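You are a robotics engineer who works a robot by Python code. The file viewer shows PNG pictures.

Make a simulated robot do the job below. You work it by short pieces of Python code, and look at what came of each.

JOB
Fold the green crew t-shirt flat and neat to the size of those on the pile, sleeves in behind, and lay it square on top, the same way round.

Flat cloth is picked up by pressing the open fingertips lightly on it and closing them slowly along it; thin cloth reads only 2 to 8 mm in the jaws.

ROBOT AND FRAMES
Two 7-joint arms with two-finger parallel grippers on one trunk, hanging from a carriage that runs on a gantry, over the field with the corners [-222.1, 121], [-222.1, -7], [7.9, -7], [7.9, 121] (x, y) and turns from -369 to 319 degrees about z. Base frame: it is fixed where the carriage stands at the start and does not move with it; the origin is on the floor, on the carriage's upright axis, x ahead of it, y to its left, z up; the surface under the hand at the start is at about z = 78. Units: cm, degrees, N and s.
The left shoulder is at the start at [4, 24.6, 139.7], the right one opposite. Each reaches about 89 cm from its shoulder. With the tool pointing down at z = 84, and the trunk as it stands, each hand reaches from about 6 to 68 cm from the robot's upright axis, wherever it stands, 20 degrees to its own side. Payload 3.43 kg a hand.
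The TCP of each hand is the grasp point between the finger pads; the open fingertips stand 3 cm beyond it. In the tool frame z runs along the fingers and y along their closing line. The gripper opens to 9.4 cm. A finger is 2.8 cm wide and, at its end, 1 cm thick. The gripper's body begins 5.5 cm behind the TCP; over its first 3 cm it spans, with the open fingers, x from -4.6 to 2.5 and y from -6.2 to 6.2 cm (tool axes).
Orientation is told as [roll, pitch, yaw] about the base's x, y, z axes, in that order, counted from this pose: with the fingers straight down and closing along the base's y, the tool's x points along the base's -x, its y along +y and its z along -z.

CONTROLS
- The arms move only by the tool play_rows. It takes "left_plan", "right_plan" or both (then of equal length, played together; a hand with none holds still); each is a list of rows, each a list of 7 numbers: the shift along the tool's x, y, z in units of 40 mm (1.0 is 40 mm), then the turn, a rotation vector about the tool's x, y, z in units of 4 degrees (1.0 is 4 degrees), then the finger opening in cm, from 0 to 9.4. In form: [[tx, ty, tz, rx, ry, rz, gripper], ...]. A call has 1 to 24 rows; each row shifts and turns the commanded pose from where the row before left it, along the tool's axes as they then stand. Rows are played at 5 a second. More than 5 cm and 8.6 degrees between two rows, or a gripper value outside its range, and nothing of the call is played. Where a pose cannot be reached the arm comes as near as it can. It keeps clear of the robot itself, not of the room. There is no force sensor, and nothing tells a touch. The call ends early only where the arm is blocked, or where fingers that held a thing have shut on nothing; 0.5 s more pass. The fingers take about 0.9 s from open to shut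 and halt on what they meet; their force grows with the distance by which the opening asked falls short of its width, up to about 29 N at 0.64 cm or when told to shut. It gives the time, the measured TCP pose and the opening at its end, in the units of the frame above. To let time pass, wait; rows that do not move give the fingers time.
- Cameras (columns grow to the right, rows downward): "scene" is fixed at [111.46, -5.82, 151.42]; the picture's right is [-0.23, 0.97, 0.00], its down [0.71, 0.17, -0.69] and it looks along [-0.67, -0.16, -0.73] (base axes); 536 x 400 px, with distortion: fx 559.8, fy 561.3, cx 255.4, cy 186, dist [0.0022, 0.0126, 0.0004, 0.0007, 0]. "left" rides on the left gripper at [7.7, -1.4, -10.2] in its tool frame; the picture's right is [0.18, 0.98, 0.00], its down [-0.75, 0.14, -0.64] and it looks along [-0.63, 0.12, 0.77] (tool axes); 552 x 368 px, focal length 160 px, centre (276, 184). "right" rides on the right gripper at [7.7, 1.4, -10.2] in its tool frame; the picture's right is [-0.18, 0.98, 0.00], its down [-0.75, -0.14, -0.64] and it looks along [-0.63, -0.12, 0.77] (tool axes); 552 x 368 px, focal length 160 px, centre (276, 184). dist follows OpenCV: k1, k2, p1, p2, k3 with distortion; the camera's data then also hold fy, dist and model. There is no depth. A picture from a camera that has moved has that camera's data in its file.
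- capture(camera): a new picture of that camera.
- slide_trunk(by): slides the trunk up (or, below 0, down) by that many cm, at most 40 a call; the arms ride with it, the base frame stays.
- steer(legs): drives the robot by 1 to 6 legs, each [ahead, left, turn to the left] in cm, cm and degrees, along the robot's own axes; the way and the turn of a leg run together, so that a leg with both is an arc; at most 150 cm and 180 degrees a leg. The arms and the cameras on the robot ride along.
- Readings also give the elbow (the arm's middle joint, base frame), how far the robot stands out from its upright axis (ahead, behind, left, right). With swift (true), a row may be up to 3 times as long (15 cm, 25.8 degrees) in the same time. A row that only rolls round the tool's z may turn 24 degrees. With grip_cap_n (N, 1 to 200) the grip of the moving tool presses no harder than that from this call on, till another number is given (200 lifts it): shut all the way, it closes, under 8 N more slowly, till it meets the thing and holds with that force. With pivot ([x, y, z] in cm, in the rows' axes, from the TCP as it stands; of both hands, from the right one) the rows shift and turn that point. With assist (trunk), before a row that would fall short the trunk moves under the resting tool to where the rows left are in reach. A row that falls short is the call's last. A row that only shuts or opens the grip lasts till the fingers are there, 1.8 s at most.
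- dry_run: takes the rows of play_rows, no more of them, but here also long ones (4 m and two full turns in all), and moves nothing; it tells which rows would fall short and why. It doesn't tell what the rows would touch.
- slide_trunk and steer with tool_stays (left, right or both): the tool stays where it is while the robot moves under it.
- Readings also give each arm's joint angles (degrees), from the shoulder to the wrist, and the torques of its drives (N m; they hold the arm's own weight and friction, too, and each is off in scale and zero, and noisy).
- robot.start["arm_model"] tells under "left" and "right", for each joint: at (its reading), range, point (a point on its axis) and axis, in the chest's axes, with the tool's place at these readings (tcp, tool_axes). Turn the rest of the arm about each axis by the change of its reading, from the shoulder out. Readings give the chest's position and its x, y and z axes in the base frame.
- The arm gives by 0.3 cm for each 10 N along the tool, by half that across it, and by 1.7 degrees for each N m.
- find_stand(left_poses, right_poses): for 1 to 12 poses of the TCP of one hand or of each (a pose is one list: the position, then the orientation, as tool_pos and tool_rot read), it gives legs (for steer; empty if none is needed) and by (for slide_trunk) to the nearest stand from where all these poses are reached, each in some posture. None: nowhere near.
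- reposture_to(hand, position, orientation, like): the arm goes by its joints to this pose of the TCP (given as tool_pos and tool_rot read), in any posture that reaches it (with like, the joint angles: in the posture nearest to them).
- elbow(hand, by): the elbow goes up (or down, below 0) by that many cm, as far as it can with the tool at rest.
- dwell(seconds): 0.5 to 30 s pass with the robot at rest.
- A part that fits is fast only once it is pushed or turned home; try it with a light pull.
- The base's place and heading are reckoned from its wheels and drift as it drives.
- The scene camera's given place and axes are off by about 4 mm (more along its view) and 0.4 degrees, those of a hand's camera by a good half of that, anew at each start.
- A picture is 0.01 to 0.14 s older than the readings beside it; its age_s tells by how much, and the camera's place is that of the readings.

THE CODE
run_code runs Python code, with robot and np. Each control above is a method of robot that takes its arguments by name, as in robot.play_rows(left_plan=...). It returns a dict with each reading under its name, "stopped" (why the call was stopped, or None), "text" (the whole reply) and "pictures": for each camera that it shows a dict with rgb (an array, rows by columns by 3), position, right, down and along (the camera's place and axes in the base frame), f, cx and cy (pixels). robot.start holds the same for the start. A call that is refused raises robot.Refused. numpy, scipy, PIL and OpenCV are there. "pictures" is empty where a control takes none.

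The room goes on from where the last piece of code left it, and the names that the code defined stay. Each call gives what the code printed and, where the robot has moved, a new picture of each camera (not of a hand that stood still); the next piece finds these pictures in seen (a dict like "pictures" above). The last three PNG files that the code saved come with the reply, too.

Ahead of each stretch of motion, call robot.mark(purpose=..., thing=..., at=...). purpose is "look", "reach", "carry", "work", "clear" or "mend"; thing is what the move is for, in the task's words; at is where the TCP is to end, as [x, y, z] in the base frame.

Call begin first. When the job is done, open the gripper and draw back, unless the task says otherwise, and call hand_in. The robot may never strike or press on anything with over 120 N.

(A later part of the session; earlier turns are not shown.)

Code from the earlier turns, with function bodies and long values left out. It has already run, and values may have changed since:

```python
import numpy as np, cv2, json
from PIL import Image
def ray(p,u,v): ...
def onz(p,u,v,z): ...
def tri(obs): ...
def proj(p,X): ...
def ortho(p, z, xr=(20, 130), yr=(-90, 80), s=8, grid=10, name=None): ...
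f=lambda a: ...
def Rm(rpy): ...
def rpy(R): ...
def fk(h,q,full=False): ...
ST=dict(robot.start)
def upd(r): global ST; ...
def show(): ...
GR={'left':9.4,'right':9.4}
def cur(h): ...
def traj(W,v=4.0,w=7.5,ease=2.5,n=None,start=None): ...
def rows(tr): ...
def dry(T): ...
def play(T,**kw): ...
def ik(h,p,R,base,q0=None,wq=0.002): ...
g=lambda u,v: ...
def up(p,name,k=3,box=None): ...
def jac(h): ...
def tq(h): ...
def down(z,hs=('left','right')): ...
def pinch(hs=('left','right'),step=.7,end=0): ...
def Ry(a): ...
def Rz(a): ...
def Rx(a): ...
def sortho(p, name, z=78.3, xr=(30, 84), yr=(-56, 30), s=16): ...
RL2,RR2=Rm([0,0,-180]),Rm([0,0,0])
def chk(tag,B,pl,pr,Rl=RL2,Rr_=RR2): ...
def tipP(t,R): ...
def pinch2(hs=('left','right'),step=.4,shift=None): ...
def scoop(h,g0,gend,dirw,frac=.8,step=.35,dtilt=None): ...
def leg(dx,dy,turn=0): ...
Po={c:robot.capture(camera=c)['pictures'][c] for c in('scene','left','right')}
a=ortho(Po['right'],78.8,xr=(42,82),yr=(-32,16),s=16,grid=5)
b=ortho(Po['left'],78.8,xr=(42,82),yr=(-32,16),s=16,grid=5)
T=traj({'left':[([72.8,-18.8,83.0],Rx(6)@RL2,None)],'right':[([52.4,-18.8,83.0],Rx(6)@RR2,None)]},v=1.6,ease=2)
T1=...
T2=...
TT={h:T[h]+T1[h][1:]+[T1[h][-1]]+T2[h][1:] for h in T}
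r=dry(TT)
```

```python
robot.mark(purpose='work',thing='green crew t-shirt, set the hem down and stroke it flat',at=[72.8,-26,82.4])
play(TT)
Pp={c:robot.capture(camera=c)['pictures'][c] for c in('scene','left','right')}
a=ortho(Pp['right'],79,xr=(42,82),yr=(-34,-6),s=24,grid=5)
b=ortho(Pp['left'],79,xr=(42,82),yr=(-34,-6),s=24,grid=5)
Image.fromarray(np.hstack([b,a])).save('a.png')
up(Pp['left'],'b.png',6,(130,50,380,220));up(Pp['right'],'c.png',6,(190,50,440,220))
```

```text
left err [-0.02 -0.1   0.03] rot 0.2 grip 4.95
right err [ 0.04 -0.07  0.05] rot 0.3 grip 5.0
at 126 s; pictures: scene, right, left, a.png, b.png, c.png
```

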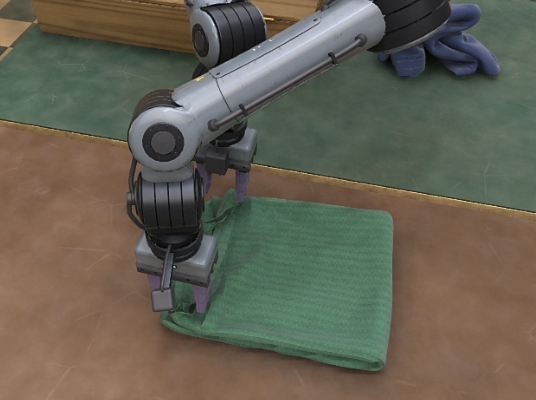

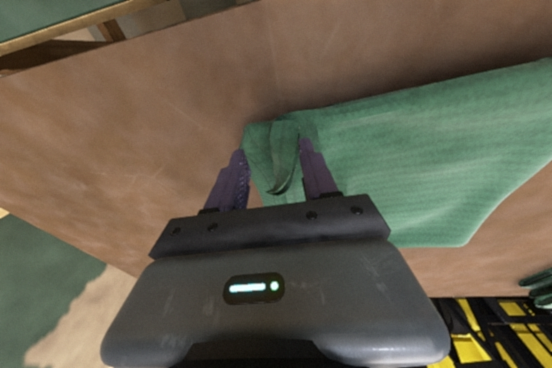

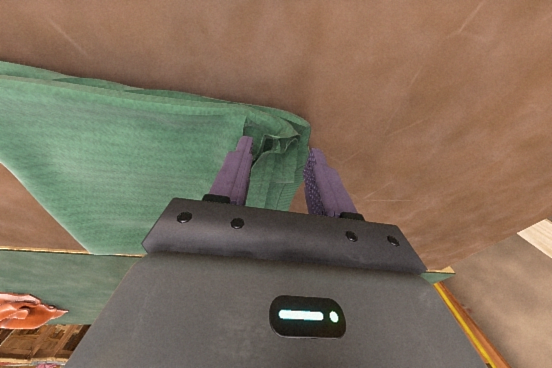

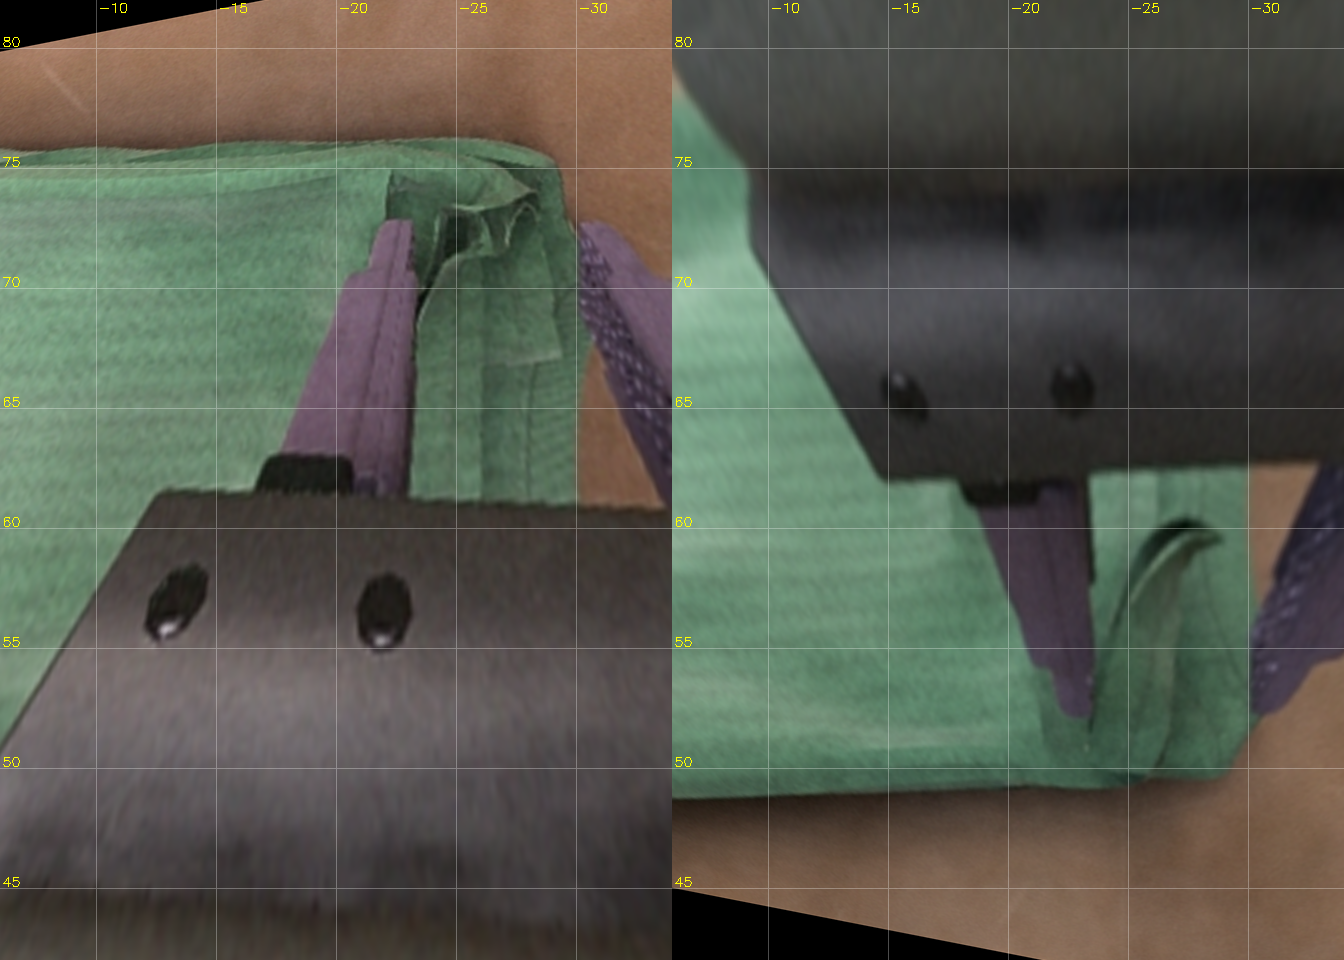

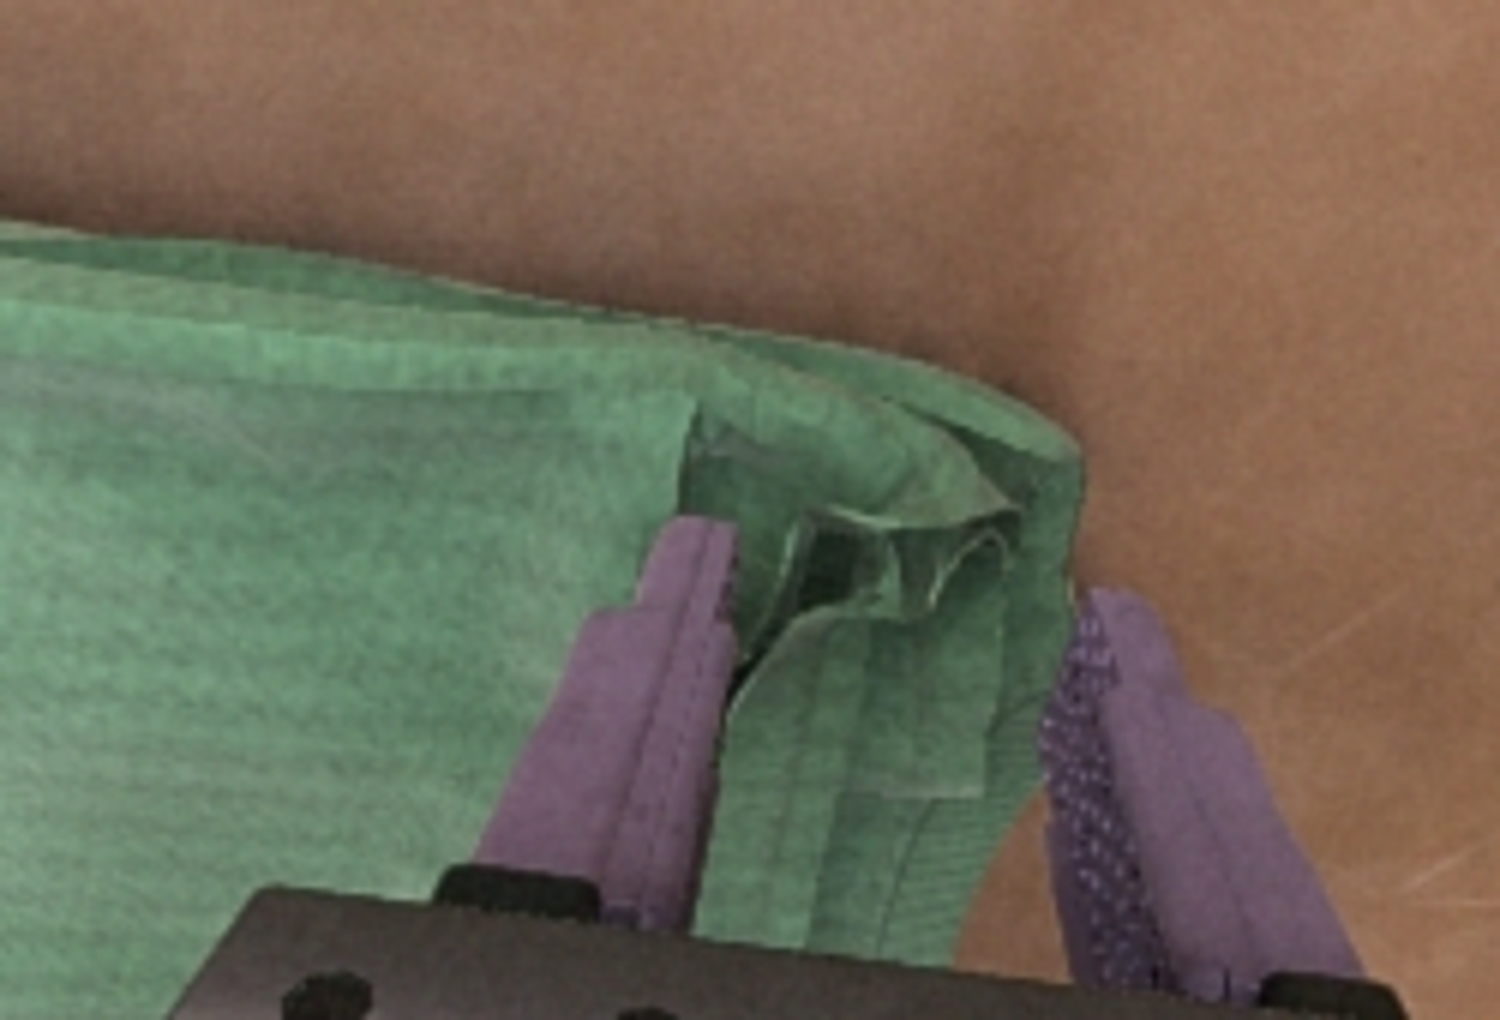

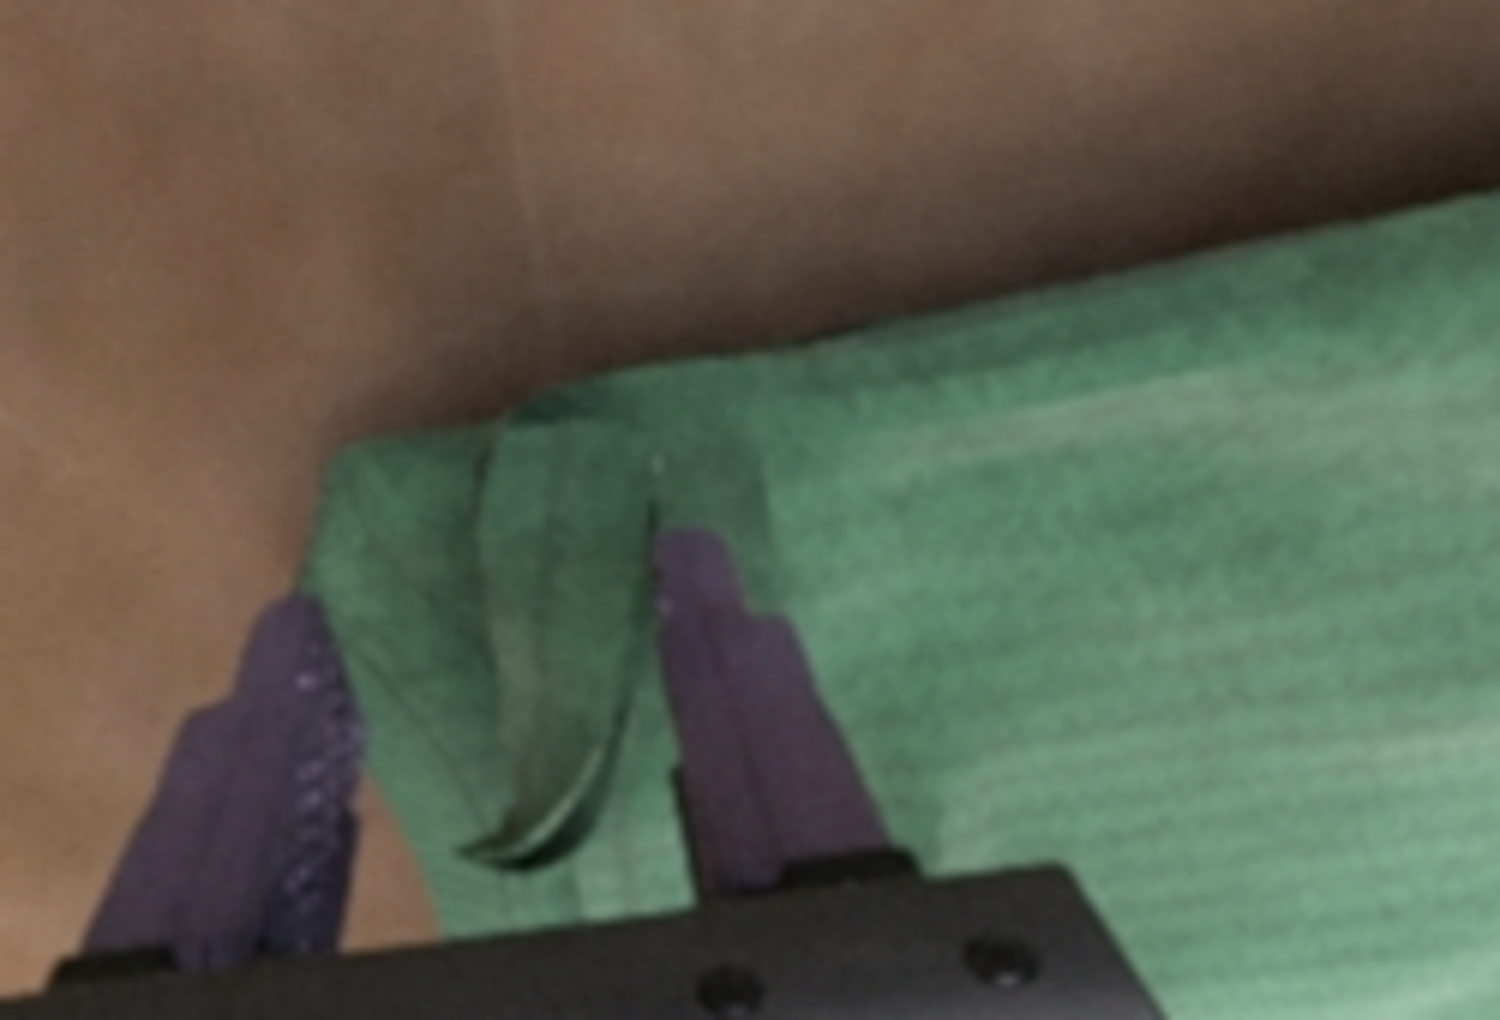

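```python
robot.mark(purpose='mend',thing='green crew t-shirt, curled hem corners',at=[72.7,-25,82])
t0={h:tq(h) for h in GR}
Rl,Rr_=Rx(-2)@RL2,Rx(-2)@RR2
T=traj({'left':[([72.7,-21.8,85.3],Rl,1.3),([72.7,-21.0,83.6],Rl,0),([72.7,-21.0,81.75],Rl,0)],'right':[([52.2,-21.8,85.3],Rr_,1.3),([52.2,-21.0,83.6],Rr_,0),([52.2,-21.0,81.75],Rr_,0)]},v=1.3,ease=2)
r=dry(T)
if 'short' not in r['text']: play(T)
def fz():
    for h in GR:
        J=jac(h)[2];d=tq(h)-t0[h];print(h,cur(h)[0],ST[h+'_grip_width'],'Fz',round(-J[:4]@d[:4]/(J[:4]@J[:4]),1))
fz()
Pp={c:robot.capture(camera=c)['pictures'][c] for c in('left','right')}
up(Pp['left'],'b.png',6,(180,60,430,220));up(Pp['right'],'c.png',6,(130,60,380,220))
```

```text
8 rows; dry: every row is in reach
left err [0.13 0.   0.14] rot 0.4 grip 0.0
right err [-0.02  0.05  0.18] rot 0.3 grip 0.0
left [ 72.83 -21.    81.89] 0.0 Fz 4.4
right [ 52.18 -20.95  81.93] 0.0 Fz 6.1
at 129 s; pictures: scene, right, left, b.png, c.png
```

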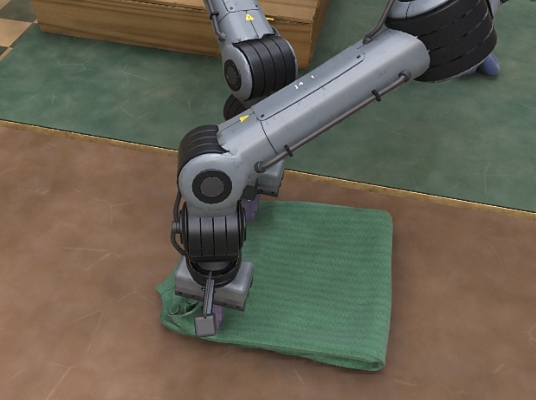

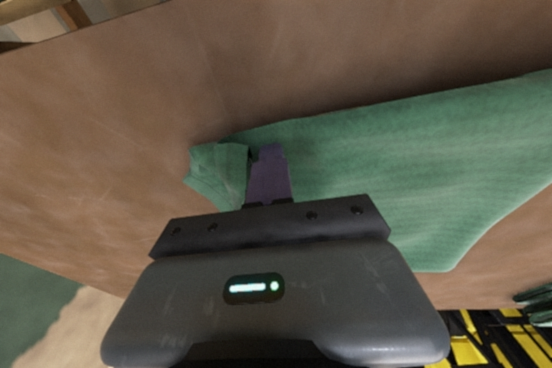

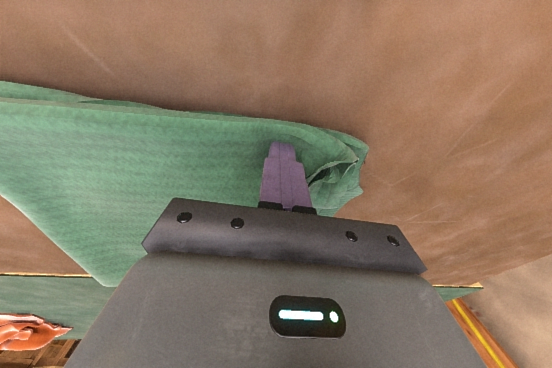

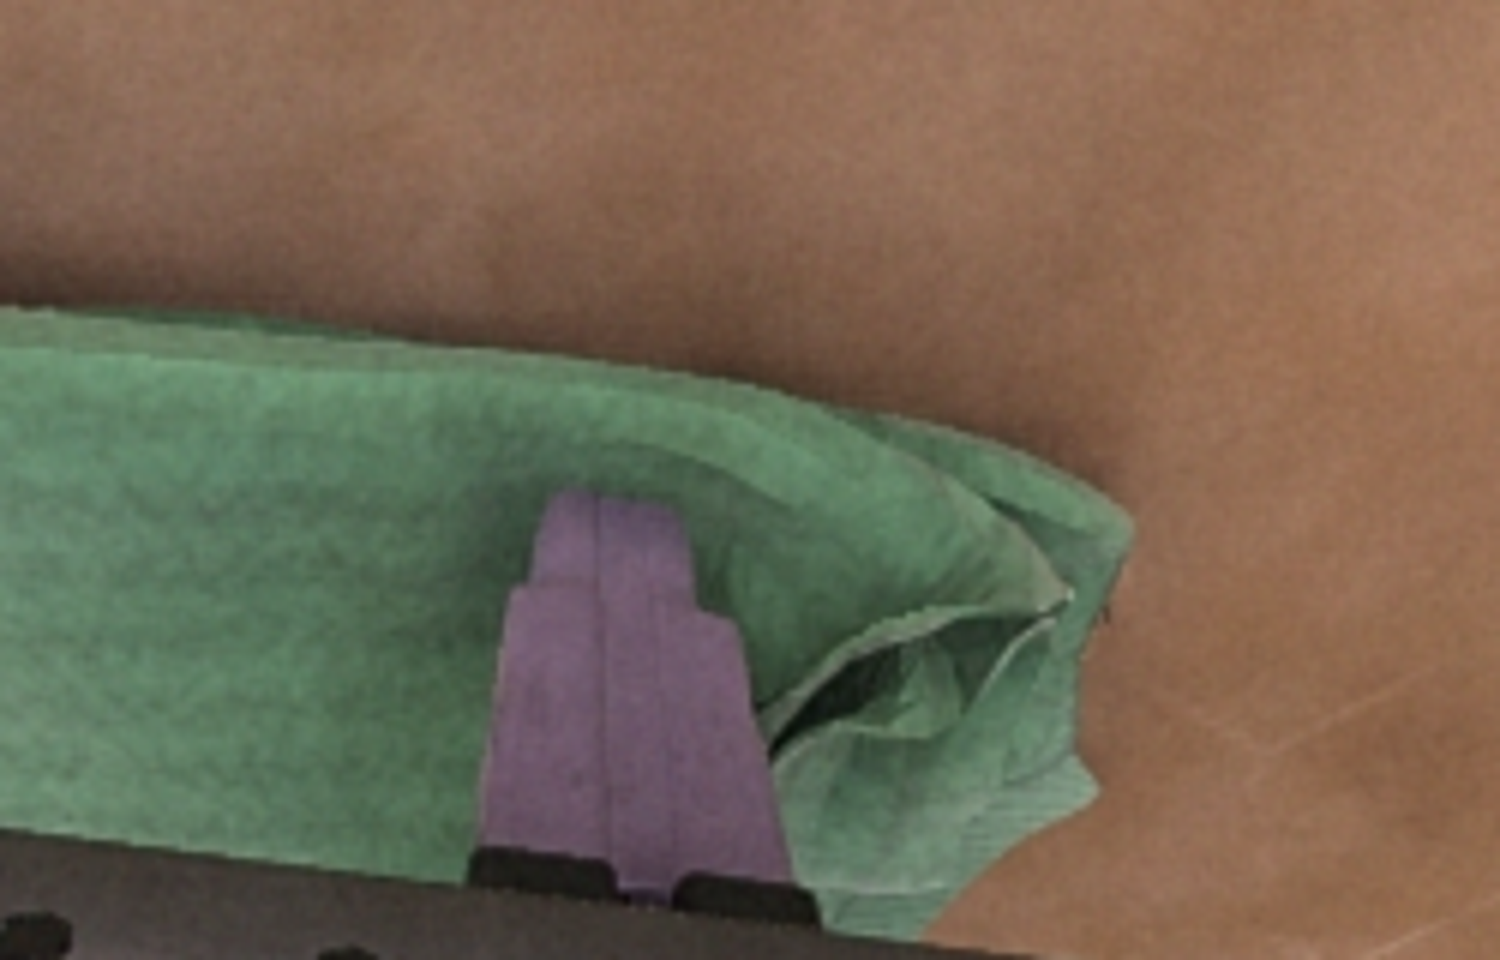

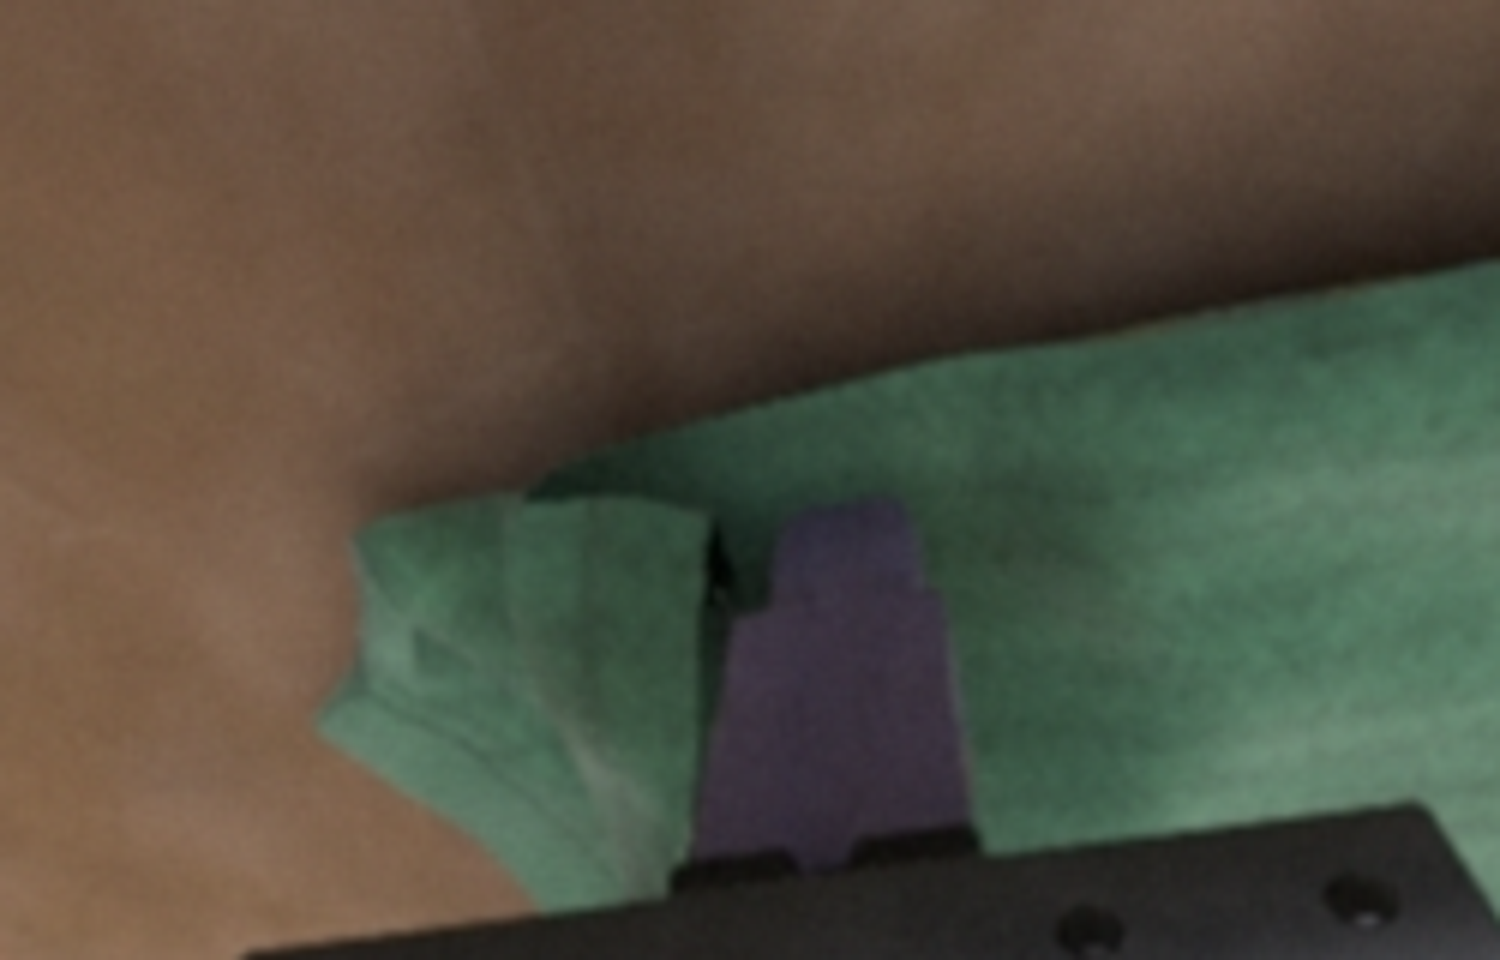

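```python
def spread(h,dirw,g1=8.0,n=13):
    R=cur(h)[1];sg=np.sign(R[:,1]@np.array(dirw,float));gs=np.r_[0,np.linspace(1.3,g1,n)]
    return [[0,float(sg*(b-a)/2/4),0,0,0,0,float(b)] for a,b in zip(gs[:-1],gs[1:])]
r=upd(robot.play_rows(left_plan=spread('left',[0,-1,0]),right_plan=spread('right',[0,-1,0])));GR.update(left=8,right=8)
print(r['stopped']);fz()
Pp={c:robot.capture(camera=c)['pictures'][c] for c in('left','right')}
up(Pp['left'],'b.png',6,(180,60,430,220));up(Pp['right'],'c.png',6,(130,60,380,220))
a=ortho(Pp['right'],79,xr=(42,82),yr=(-36,-10),s=24,grid=5)
b=ortho(Pp['left'],79,xr=(42,82),yr=(-36,-10),s=24,grid=5)
Image.fromarray(np.hstack([b,a])).save('a.png')
```

```text
None
left [ 72.82 -24.87  82.  ] 8.0 Fz 1.6
right [ 52.33 -24.78  82.05] 8.05 Fz 5.1
at 132 s; pictures: scene, right, left, b.png, c.png, a.png
```

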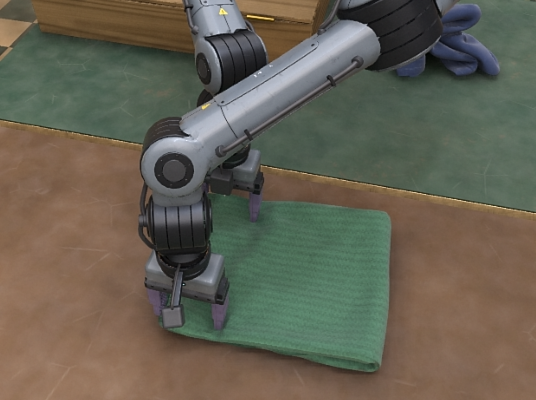

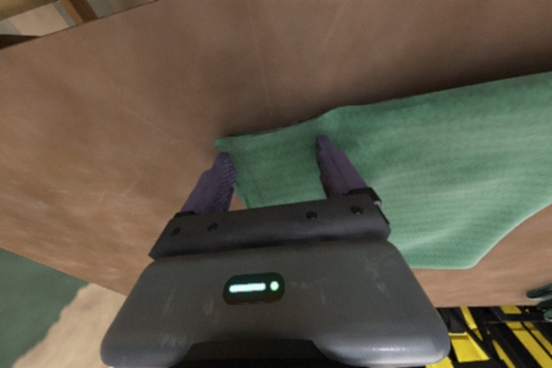

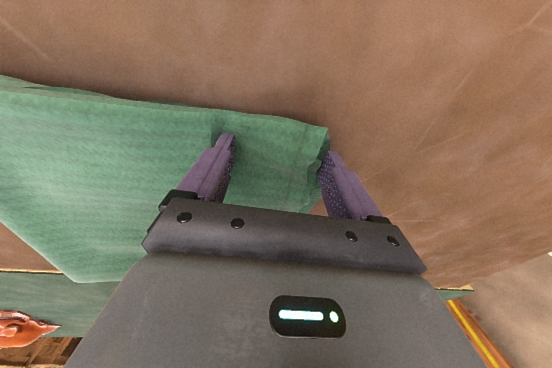

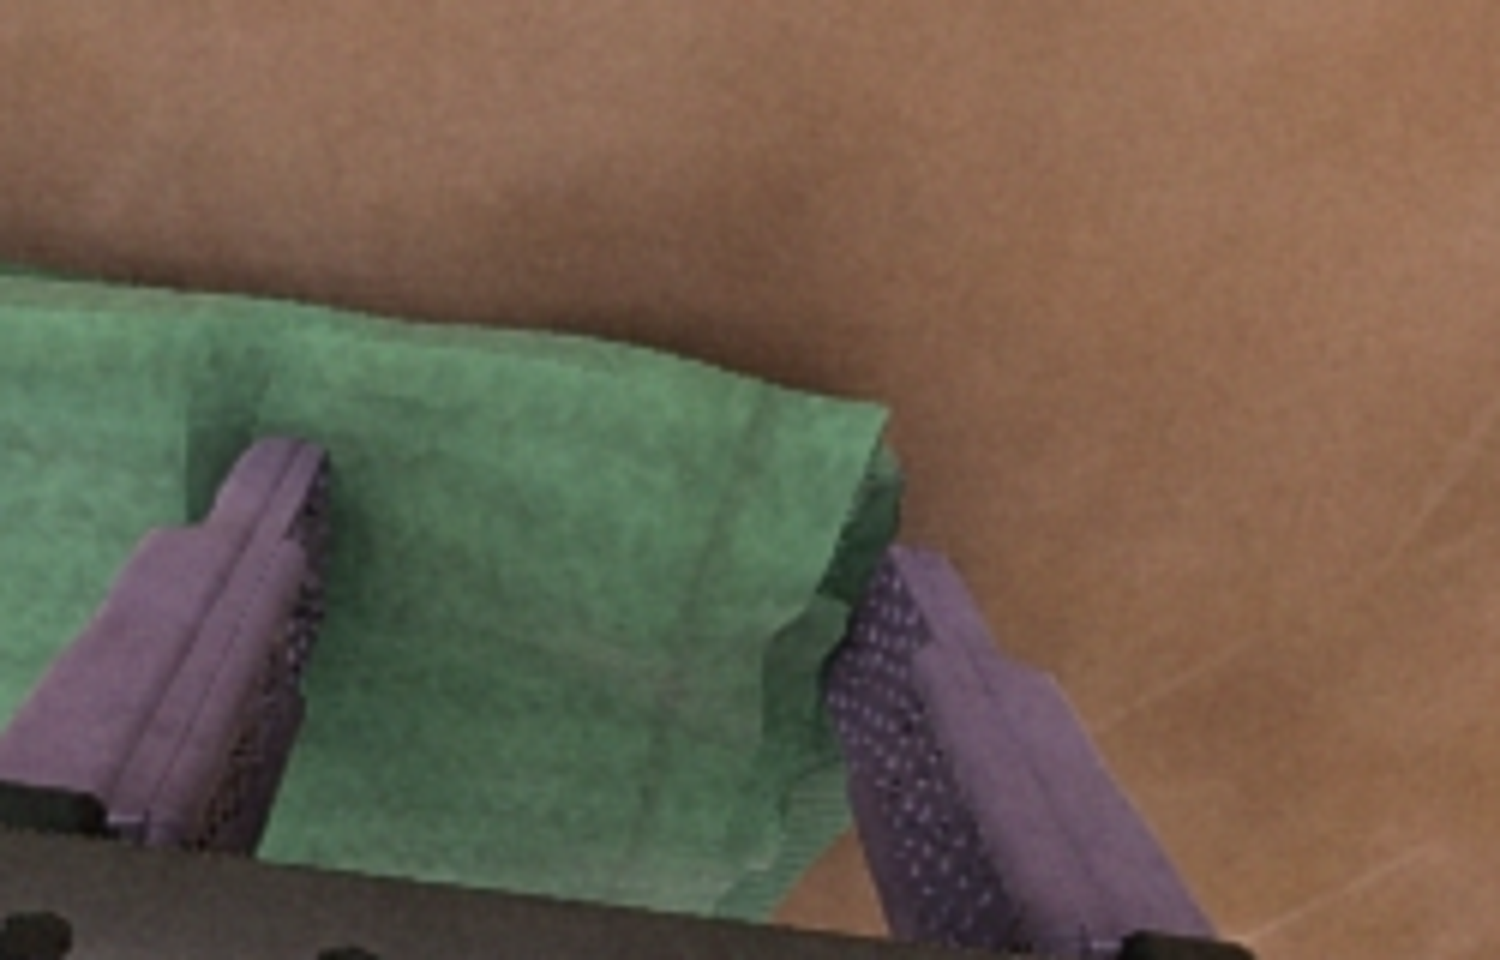

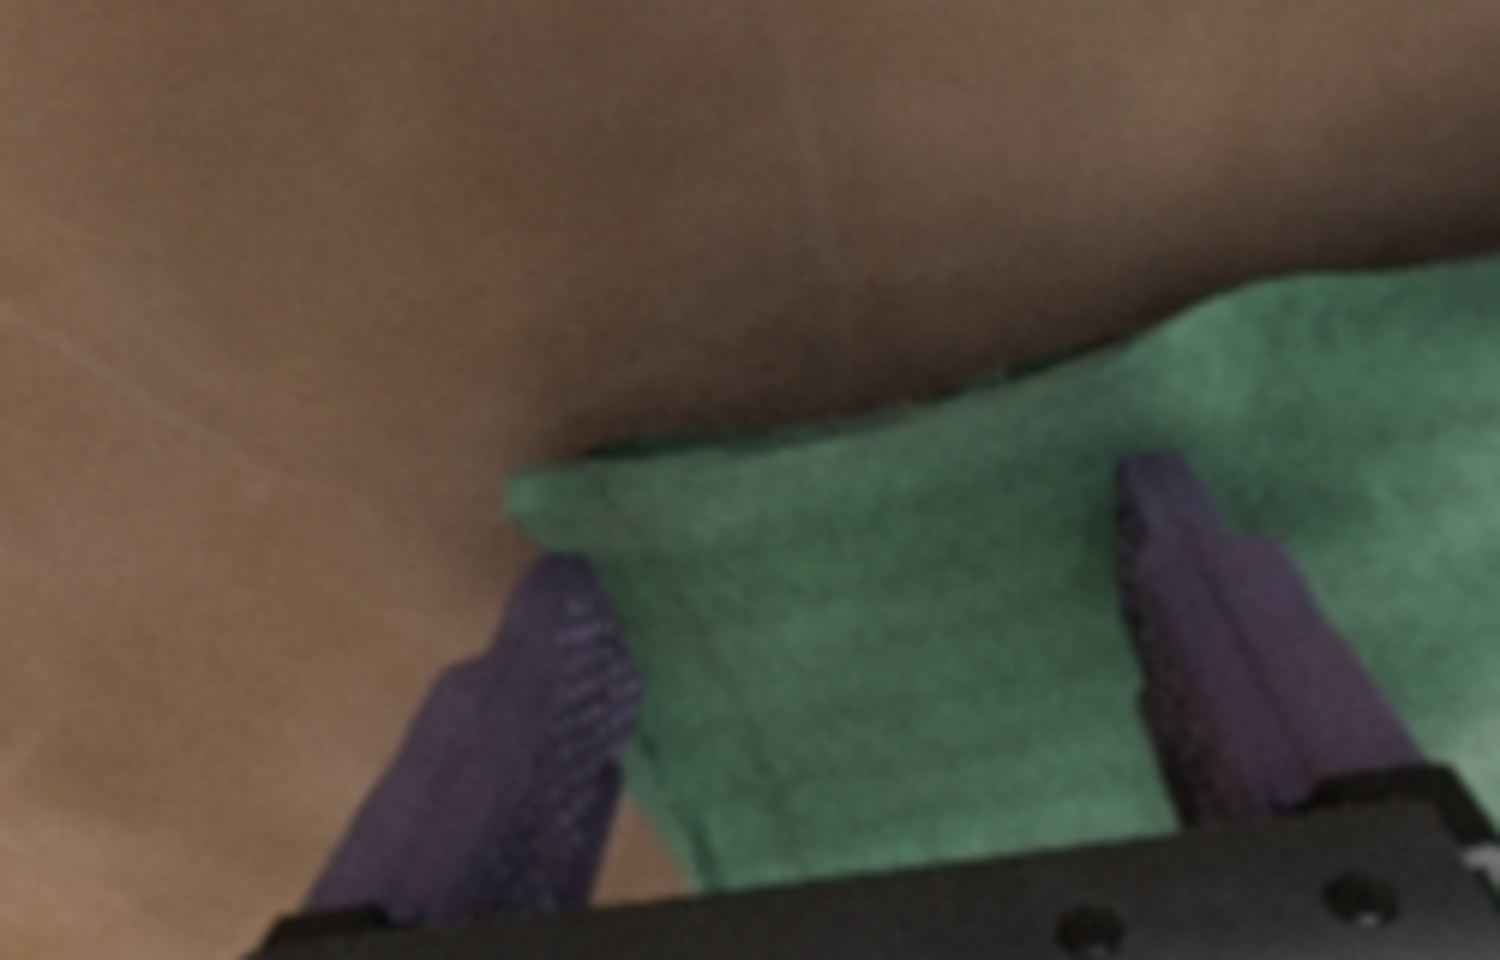

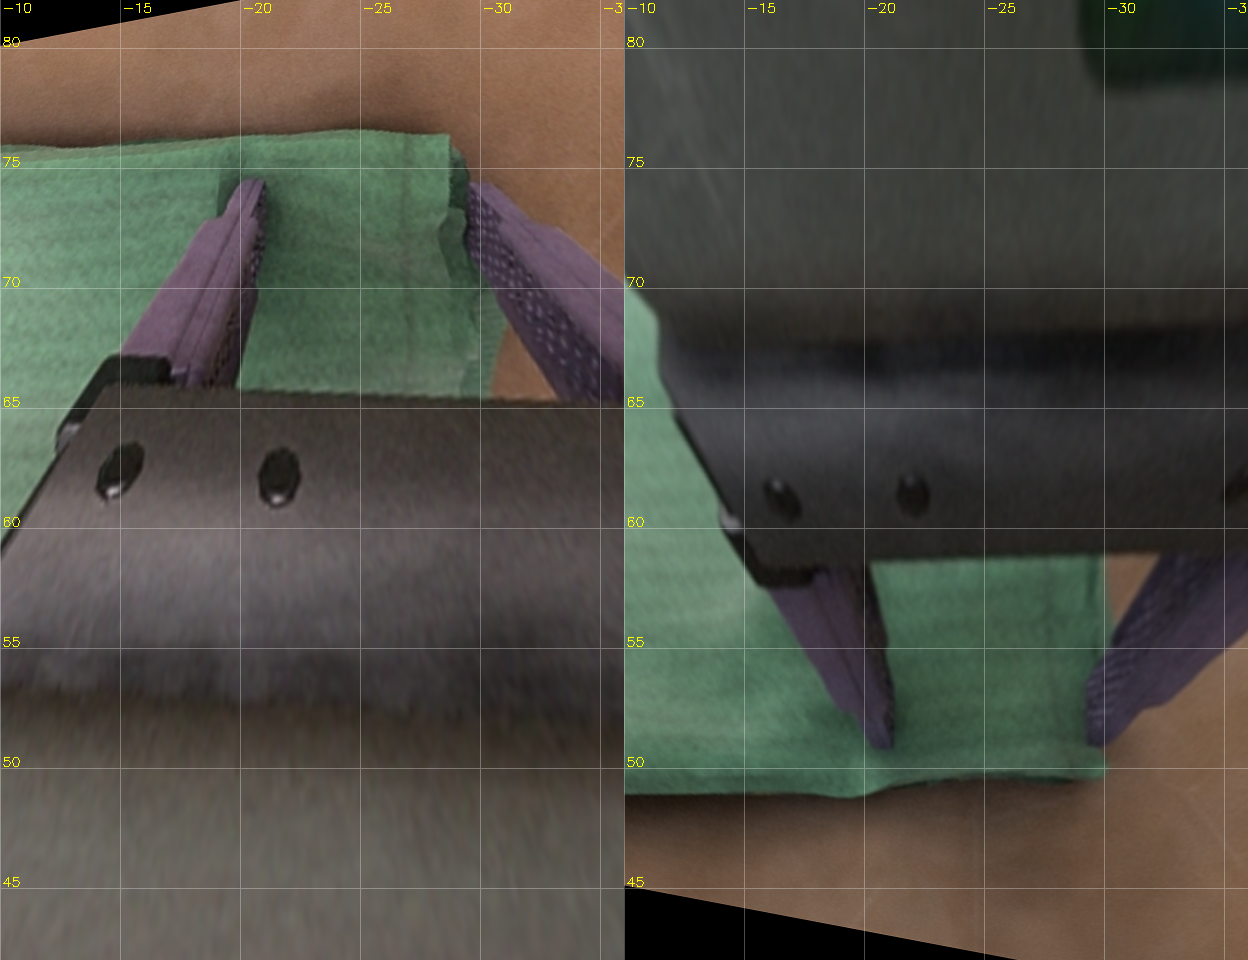

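```python
def pinpose(h,x,yin,g,th,z=78.62):
    R=Rx(th)@(RL2 if h=='left' else RR2);e=Rx(th)@np.array([0,1.,0])
    return np.array([x,yin,z])-e*g/2-3*R[:,2],R
B=(7.53,-6.41,-32.7,124.6)
for cz in(124.6,120,116):
  for g_,th in((5.3,7.7),(3.3,11.5),(2.3,15)):
    B=(7.53,-6.41,-32.7,cz)
    a=ik('left',*pinpose('left',73.5,-25,g_,th),B);b=ik('right',*pinpose('right',51.3,-25.2,g_,th),B)
    print(cz,th,a[:3],b[:3])
show()
```

```text
124.6 7.7 (array([  80.,   -7., -146.,   19.,  -56.,   41.,  -13.]), np.float64(1.09), np.float64(5.4)) (array([  84.,   -2., -115.,   67.,  -60.,    9.,  129.]), np.float64(0.0), np.float64(0.0))
124.6 11.5 (array([  80.,   -7., -146.,   20.,  -59.,   39.,  -15.]), np.float64(1.34), np.float64(6.7)) (array([  83.,   -1., -113.,   67.,  -59.,   11.,  128.]), np.float64(0.0), np.float64(0.0))
124.6 15 (array([  80.,   -8., -146.,   20.,  -62.,   38.,  -16.]), np.float64(1.66), np.float64(8.4)) (array([  82.,    0., -112.,   67.,  -57.,   13.,  127.]), np.float64(0.0), np.float64(0.0))
120 7.7 (array([  85.,   -7., -146.,   21.,  -61.,   43.,  -15.]), np.float64(0.73), np.float64(3.8)) (array([  88.,   -0., -111.,   72.,  -64.,   10.,  131.]), np.float64(0.0), np.float64(0.0))
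120 11.5 (array([  85.,   -7., -146.,   22.,  -65.,   42.,  -17.]), np.float64(0.98), np.float64(5.1)) (array([  87.,    1., -110.,   72.,  -62.,   12.,  130.]), np.float64(0.0), np.float64(0.0))
120 15 (array([  84.,   -8., -146.,   22.,  -67.,   40.,  -18.]), np.float64(1.29), np.float64(6.8)) (array([  86.,    2., -109.,   72.,  -61.,   14.,  129.]), np.float64(0.0), np.float64(0.0))
116 7.7 (array([  89.,   -7., -146.,   23.,  -66.,   46.,  -17.]), np.float64(0.53), np.float64(2.8)) (array([  92.,    1., -109.,   75.,  -67.,   12.,  133.]), np.float64(0.0), np.float64(0.0))
116 11.5 (array([  89.,   -7., -146.,   23.,  -69.,   44.,  -19.]), np.float64(0.78), np.float64(4.2)) (array([  91.,    2., -107.,   75.,  -66.,   13.,  132.]), np.float64(0.0), np.float64(0.0))
116 15 (array([  89.,   -8., -146.,   23.,  -71.,   42.,  -21.]), np.float64(1.08), np.float64(5.8)) (array([  90.,    4., -106.,   75.,  -64.,   15.,  131.]), np.float64(0.0), np.float64(0.0))
time_s 131.7
stopped None
left_tool_pos [72.82, -24.87, 82.0]
left_tool_rot [1.6, 0.3, 179.9]
left_grip_width 8.0
left_joint angles [83.3, 7.6, -123.2, 36.1, -61.2, 22.7, -20.6]
left_elbow [53.4, -4.6, 118.9]
right_tool_pos [52.33, -24.78, 82.05]
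right_tool_rot [-1.3, -0.2, 0.1]
right_grip_width 8.05
right_joint angles [84.8, -12.7, -116.6, 61.8, -65.8, 6.0, 134.1]
right_elbow [30.0, -38.2, 120.3]
robot x, y, heading [7.92, -6.59, -32.7]
chest position [7.59, -6.42, 124.61]
at 132 s; pictures: none, as the robot has not moved
```

```python
robot.mark(purpose='reach',thing='folded t-shirt, shoulder corners',at=[73.5,-28,81.3])
T=traj({'left':[([72.8,-25.2,84.2],RL2,8),([72.8,-26.3,85.5],RL2,6.5)],'right':[([52.2,-25.3,84.2],RR2,8),([51.6,-27,85.5],RR2,6.5)]},v=1.8,ease=1.5)
r=dry(T)
if 'short' not in r['text']:
    play(T)
    r=upd(robot.steer(legs=[[0,0,-11.5]],tool_stays='both'));print(r['stopped']);show()
    pl,Rl=pinpose('left',73.5,-25.0,5.4,7.7,81.3);pr,Rr_=pinpose('right',51.3,-25.2,5.4,7.7,81.3)
    T=traj({'left':[(pl,Rl,5.4)],'right':[(pr,Rr_,5.4)]},v=1.8,w=4,ease=1.5)
    r=dry(T)
    if 'short' not in r['text']: play(T)
Pq={c:robot.capture(camera=c)['pictures'][c] for c in('left','right')}
up(Pq['left'],'b.png',6,(170,60,420,220));up(Pq['right'],'c.png',6,(150,60,400,220))
a=ortho(Pq['right'],78.6,xr=(42,82),yr=(-38,-14),s=24,grid=5)
b=ortho(Pq['left'],78.6,xr=(42,82),yr=(-38,-14),s=24,grid=5)
Image.fromarray(np.hstack([b,a])).save('a.png')
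t0={h:tq(h) for h in GR}
```

```text
4 rows; dry: every row is in reach
left err [-0.07 -0.02 -0.08] rot 0.7 grip 6.47
right err [-0.16 -0.2  -0.15] rot 0.2 grip 6.53
None
time_s 135.6
stopped None
left_tool_pos [72.72, -26.4, 85.41]
left_tool_rot [0.6, 0.2, 179.8]
left_grip_width 6.47
left_joint angles [90.0, 30.2, -118.5, 60.6, -64.1, 13.5, -12.0]
left_elbow [59.8, -2.7, 123.1]
right_tool_pos [51.42, -27.21, 85.31]
right_tool_rot [-0.3, 0.0, -0.2]
right_grip_width 6.53
right_joint angles [84.7, -23.3, -112.4, 50.2, -71.3, 8.7, 121.6]
right_elbow [25.6, -36.2, 120.6]
robot x, y, heading [7.66, -6.61, -44.5]
chest position [7.53, -6.45, 124.54]
4 rows; dry: every row is in reach
left err [-0.02 -0.02 -0.02] rot 0.2 grip 5.38
right err [ 0.01 -0.01 -0.  ] rot 0.2 grip 5.3
at 137 s; pictures: scene, right, left, b.png, c.png, a.png
```

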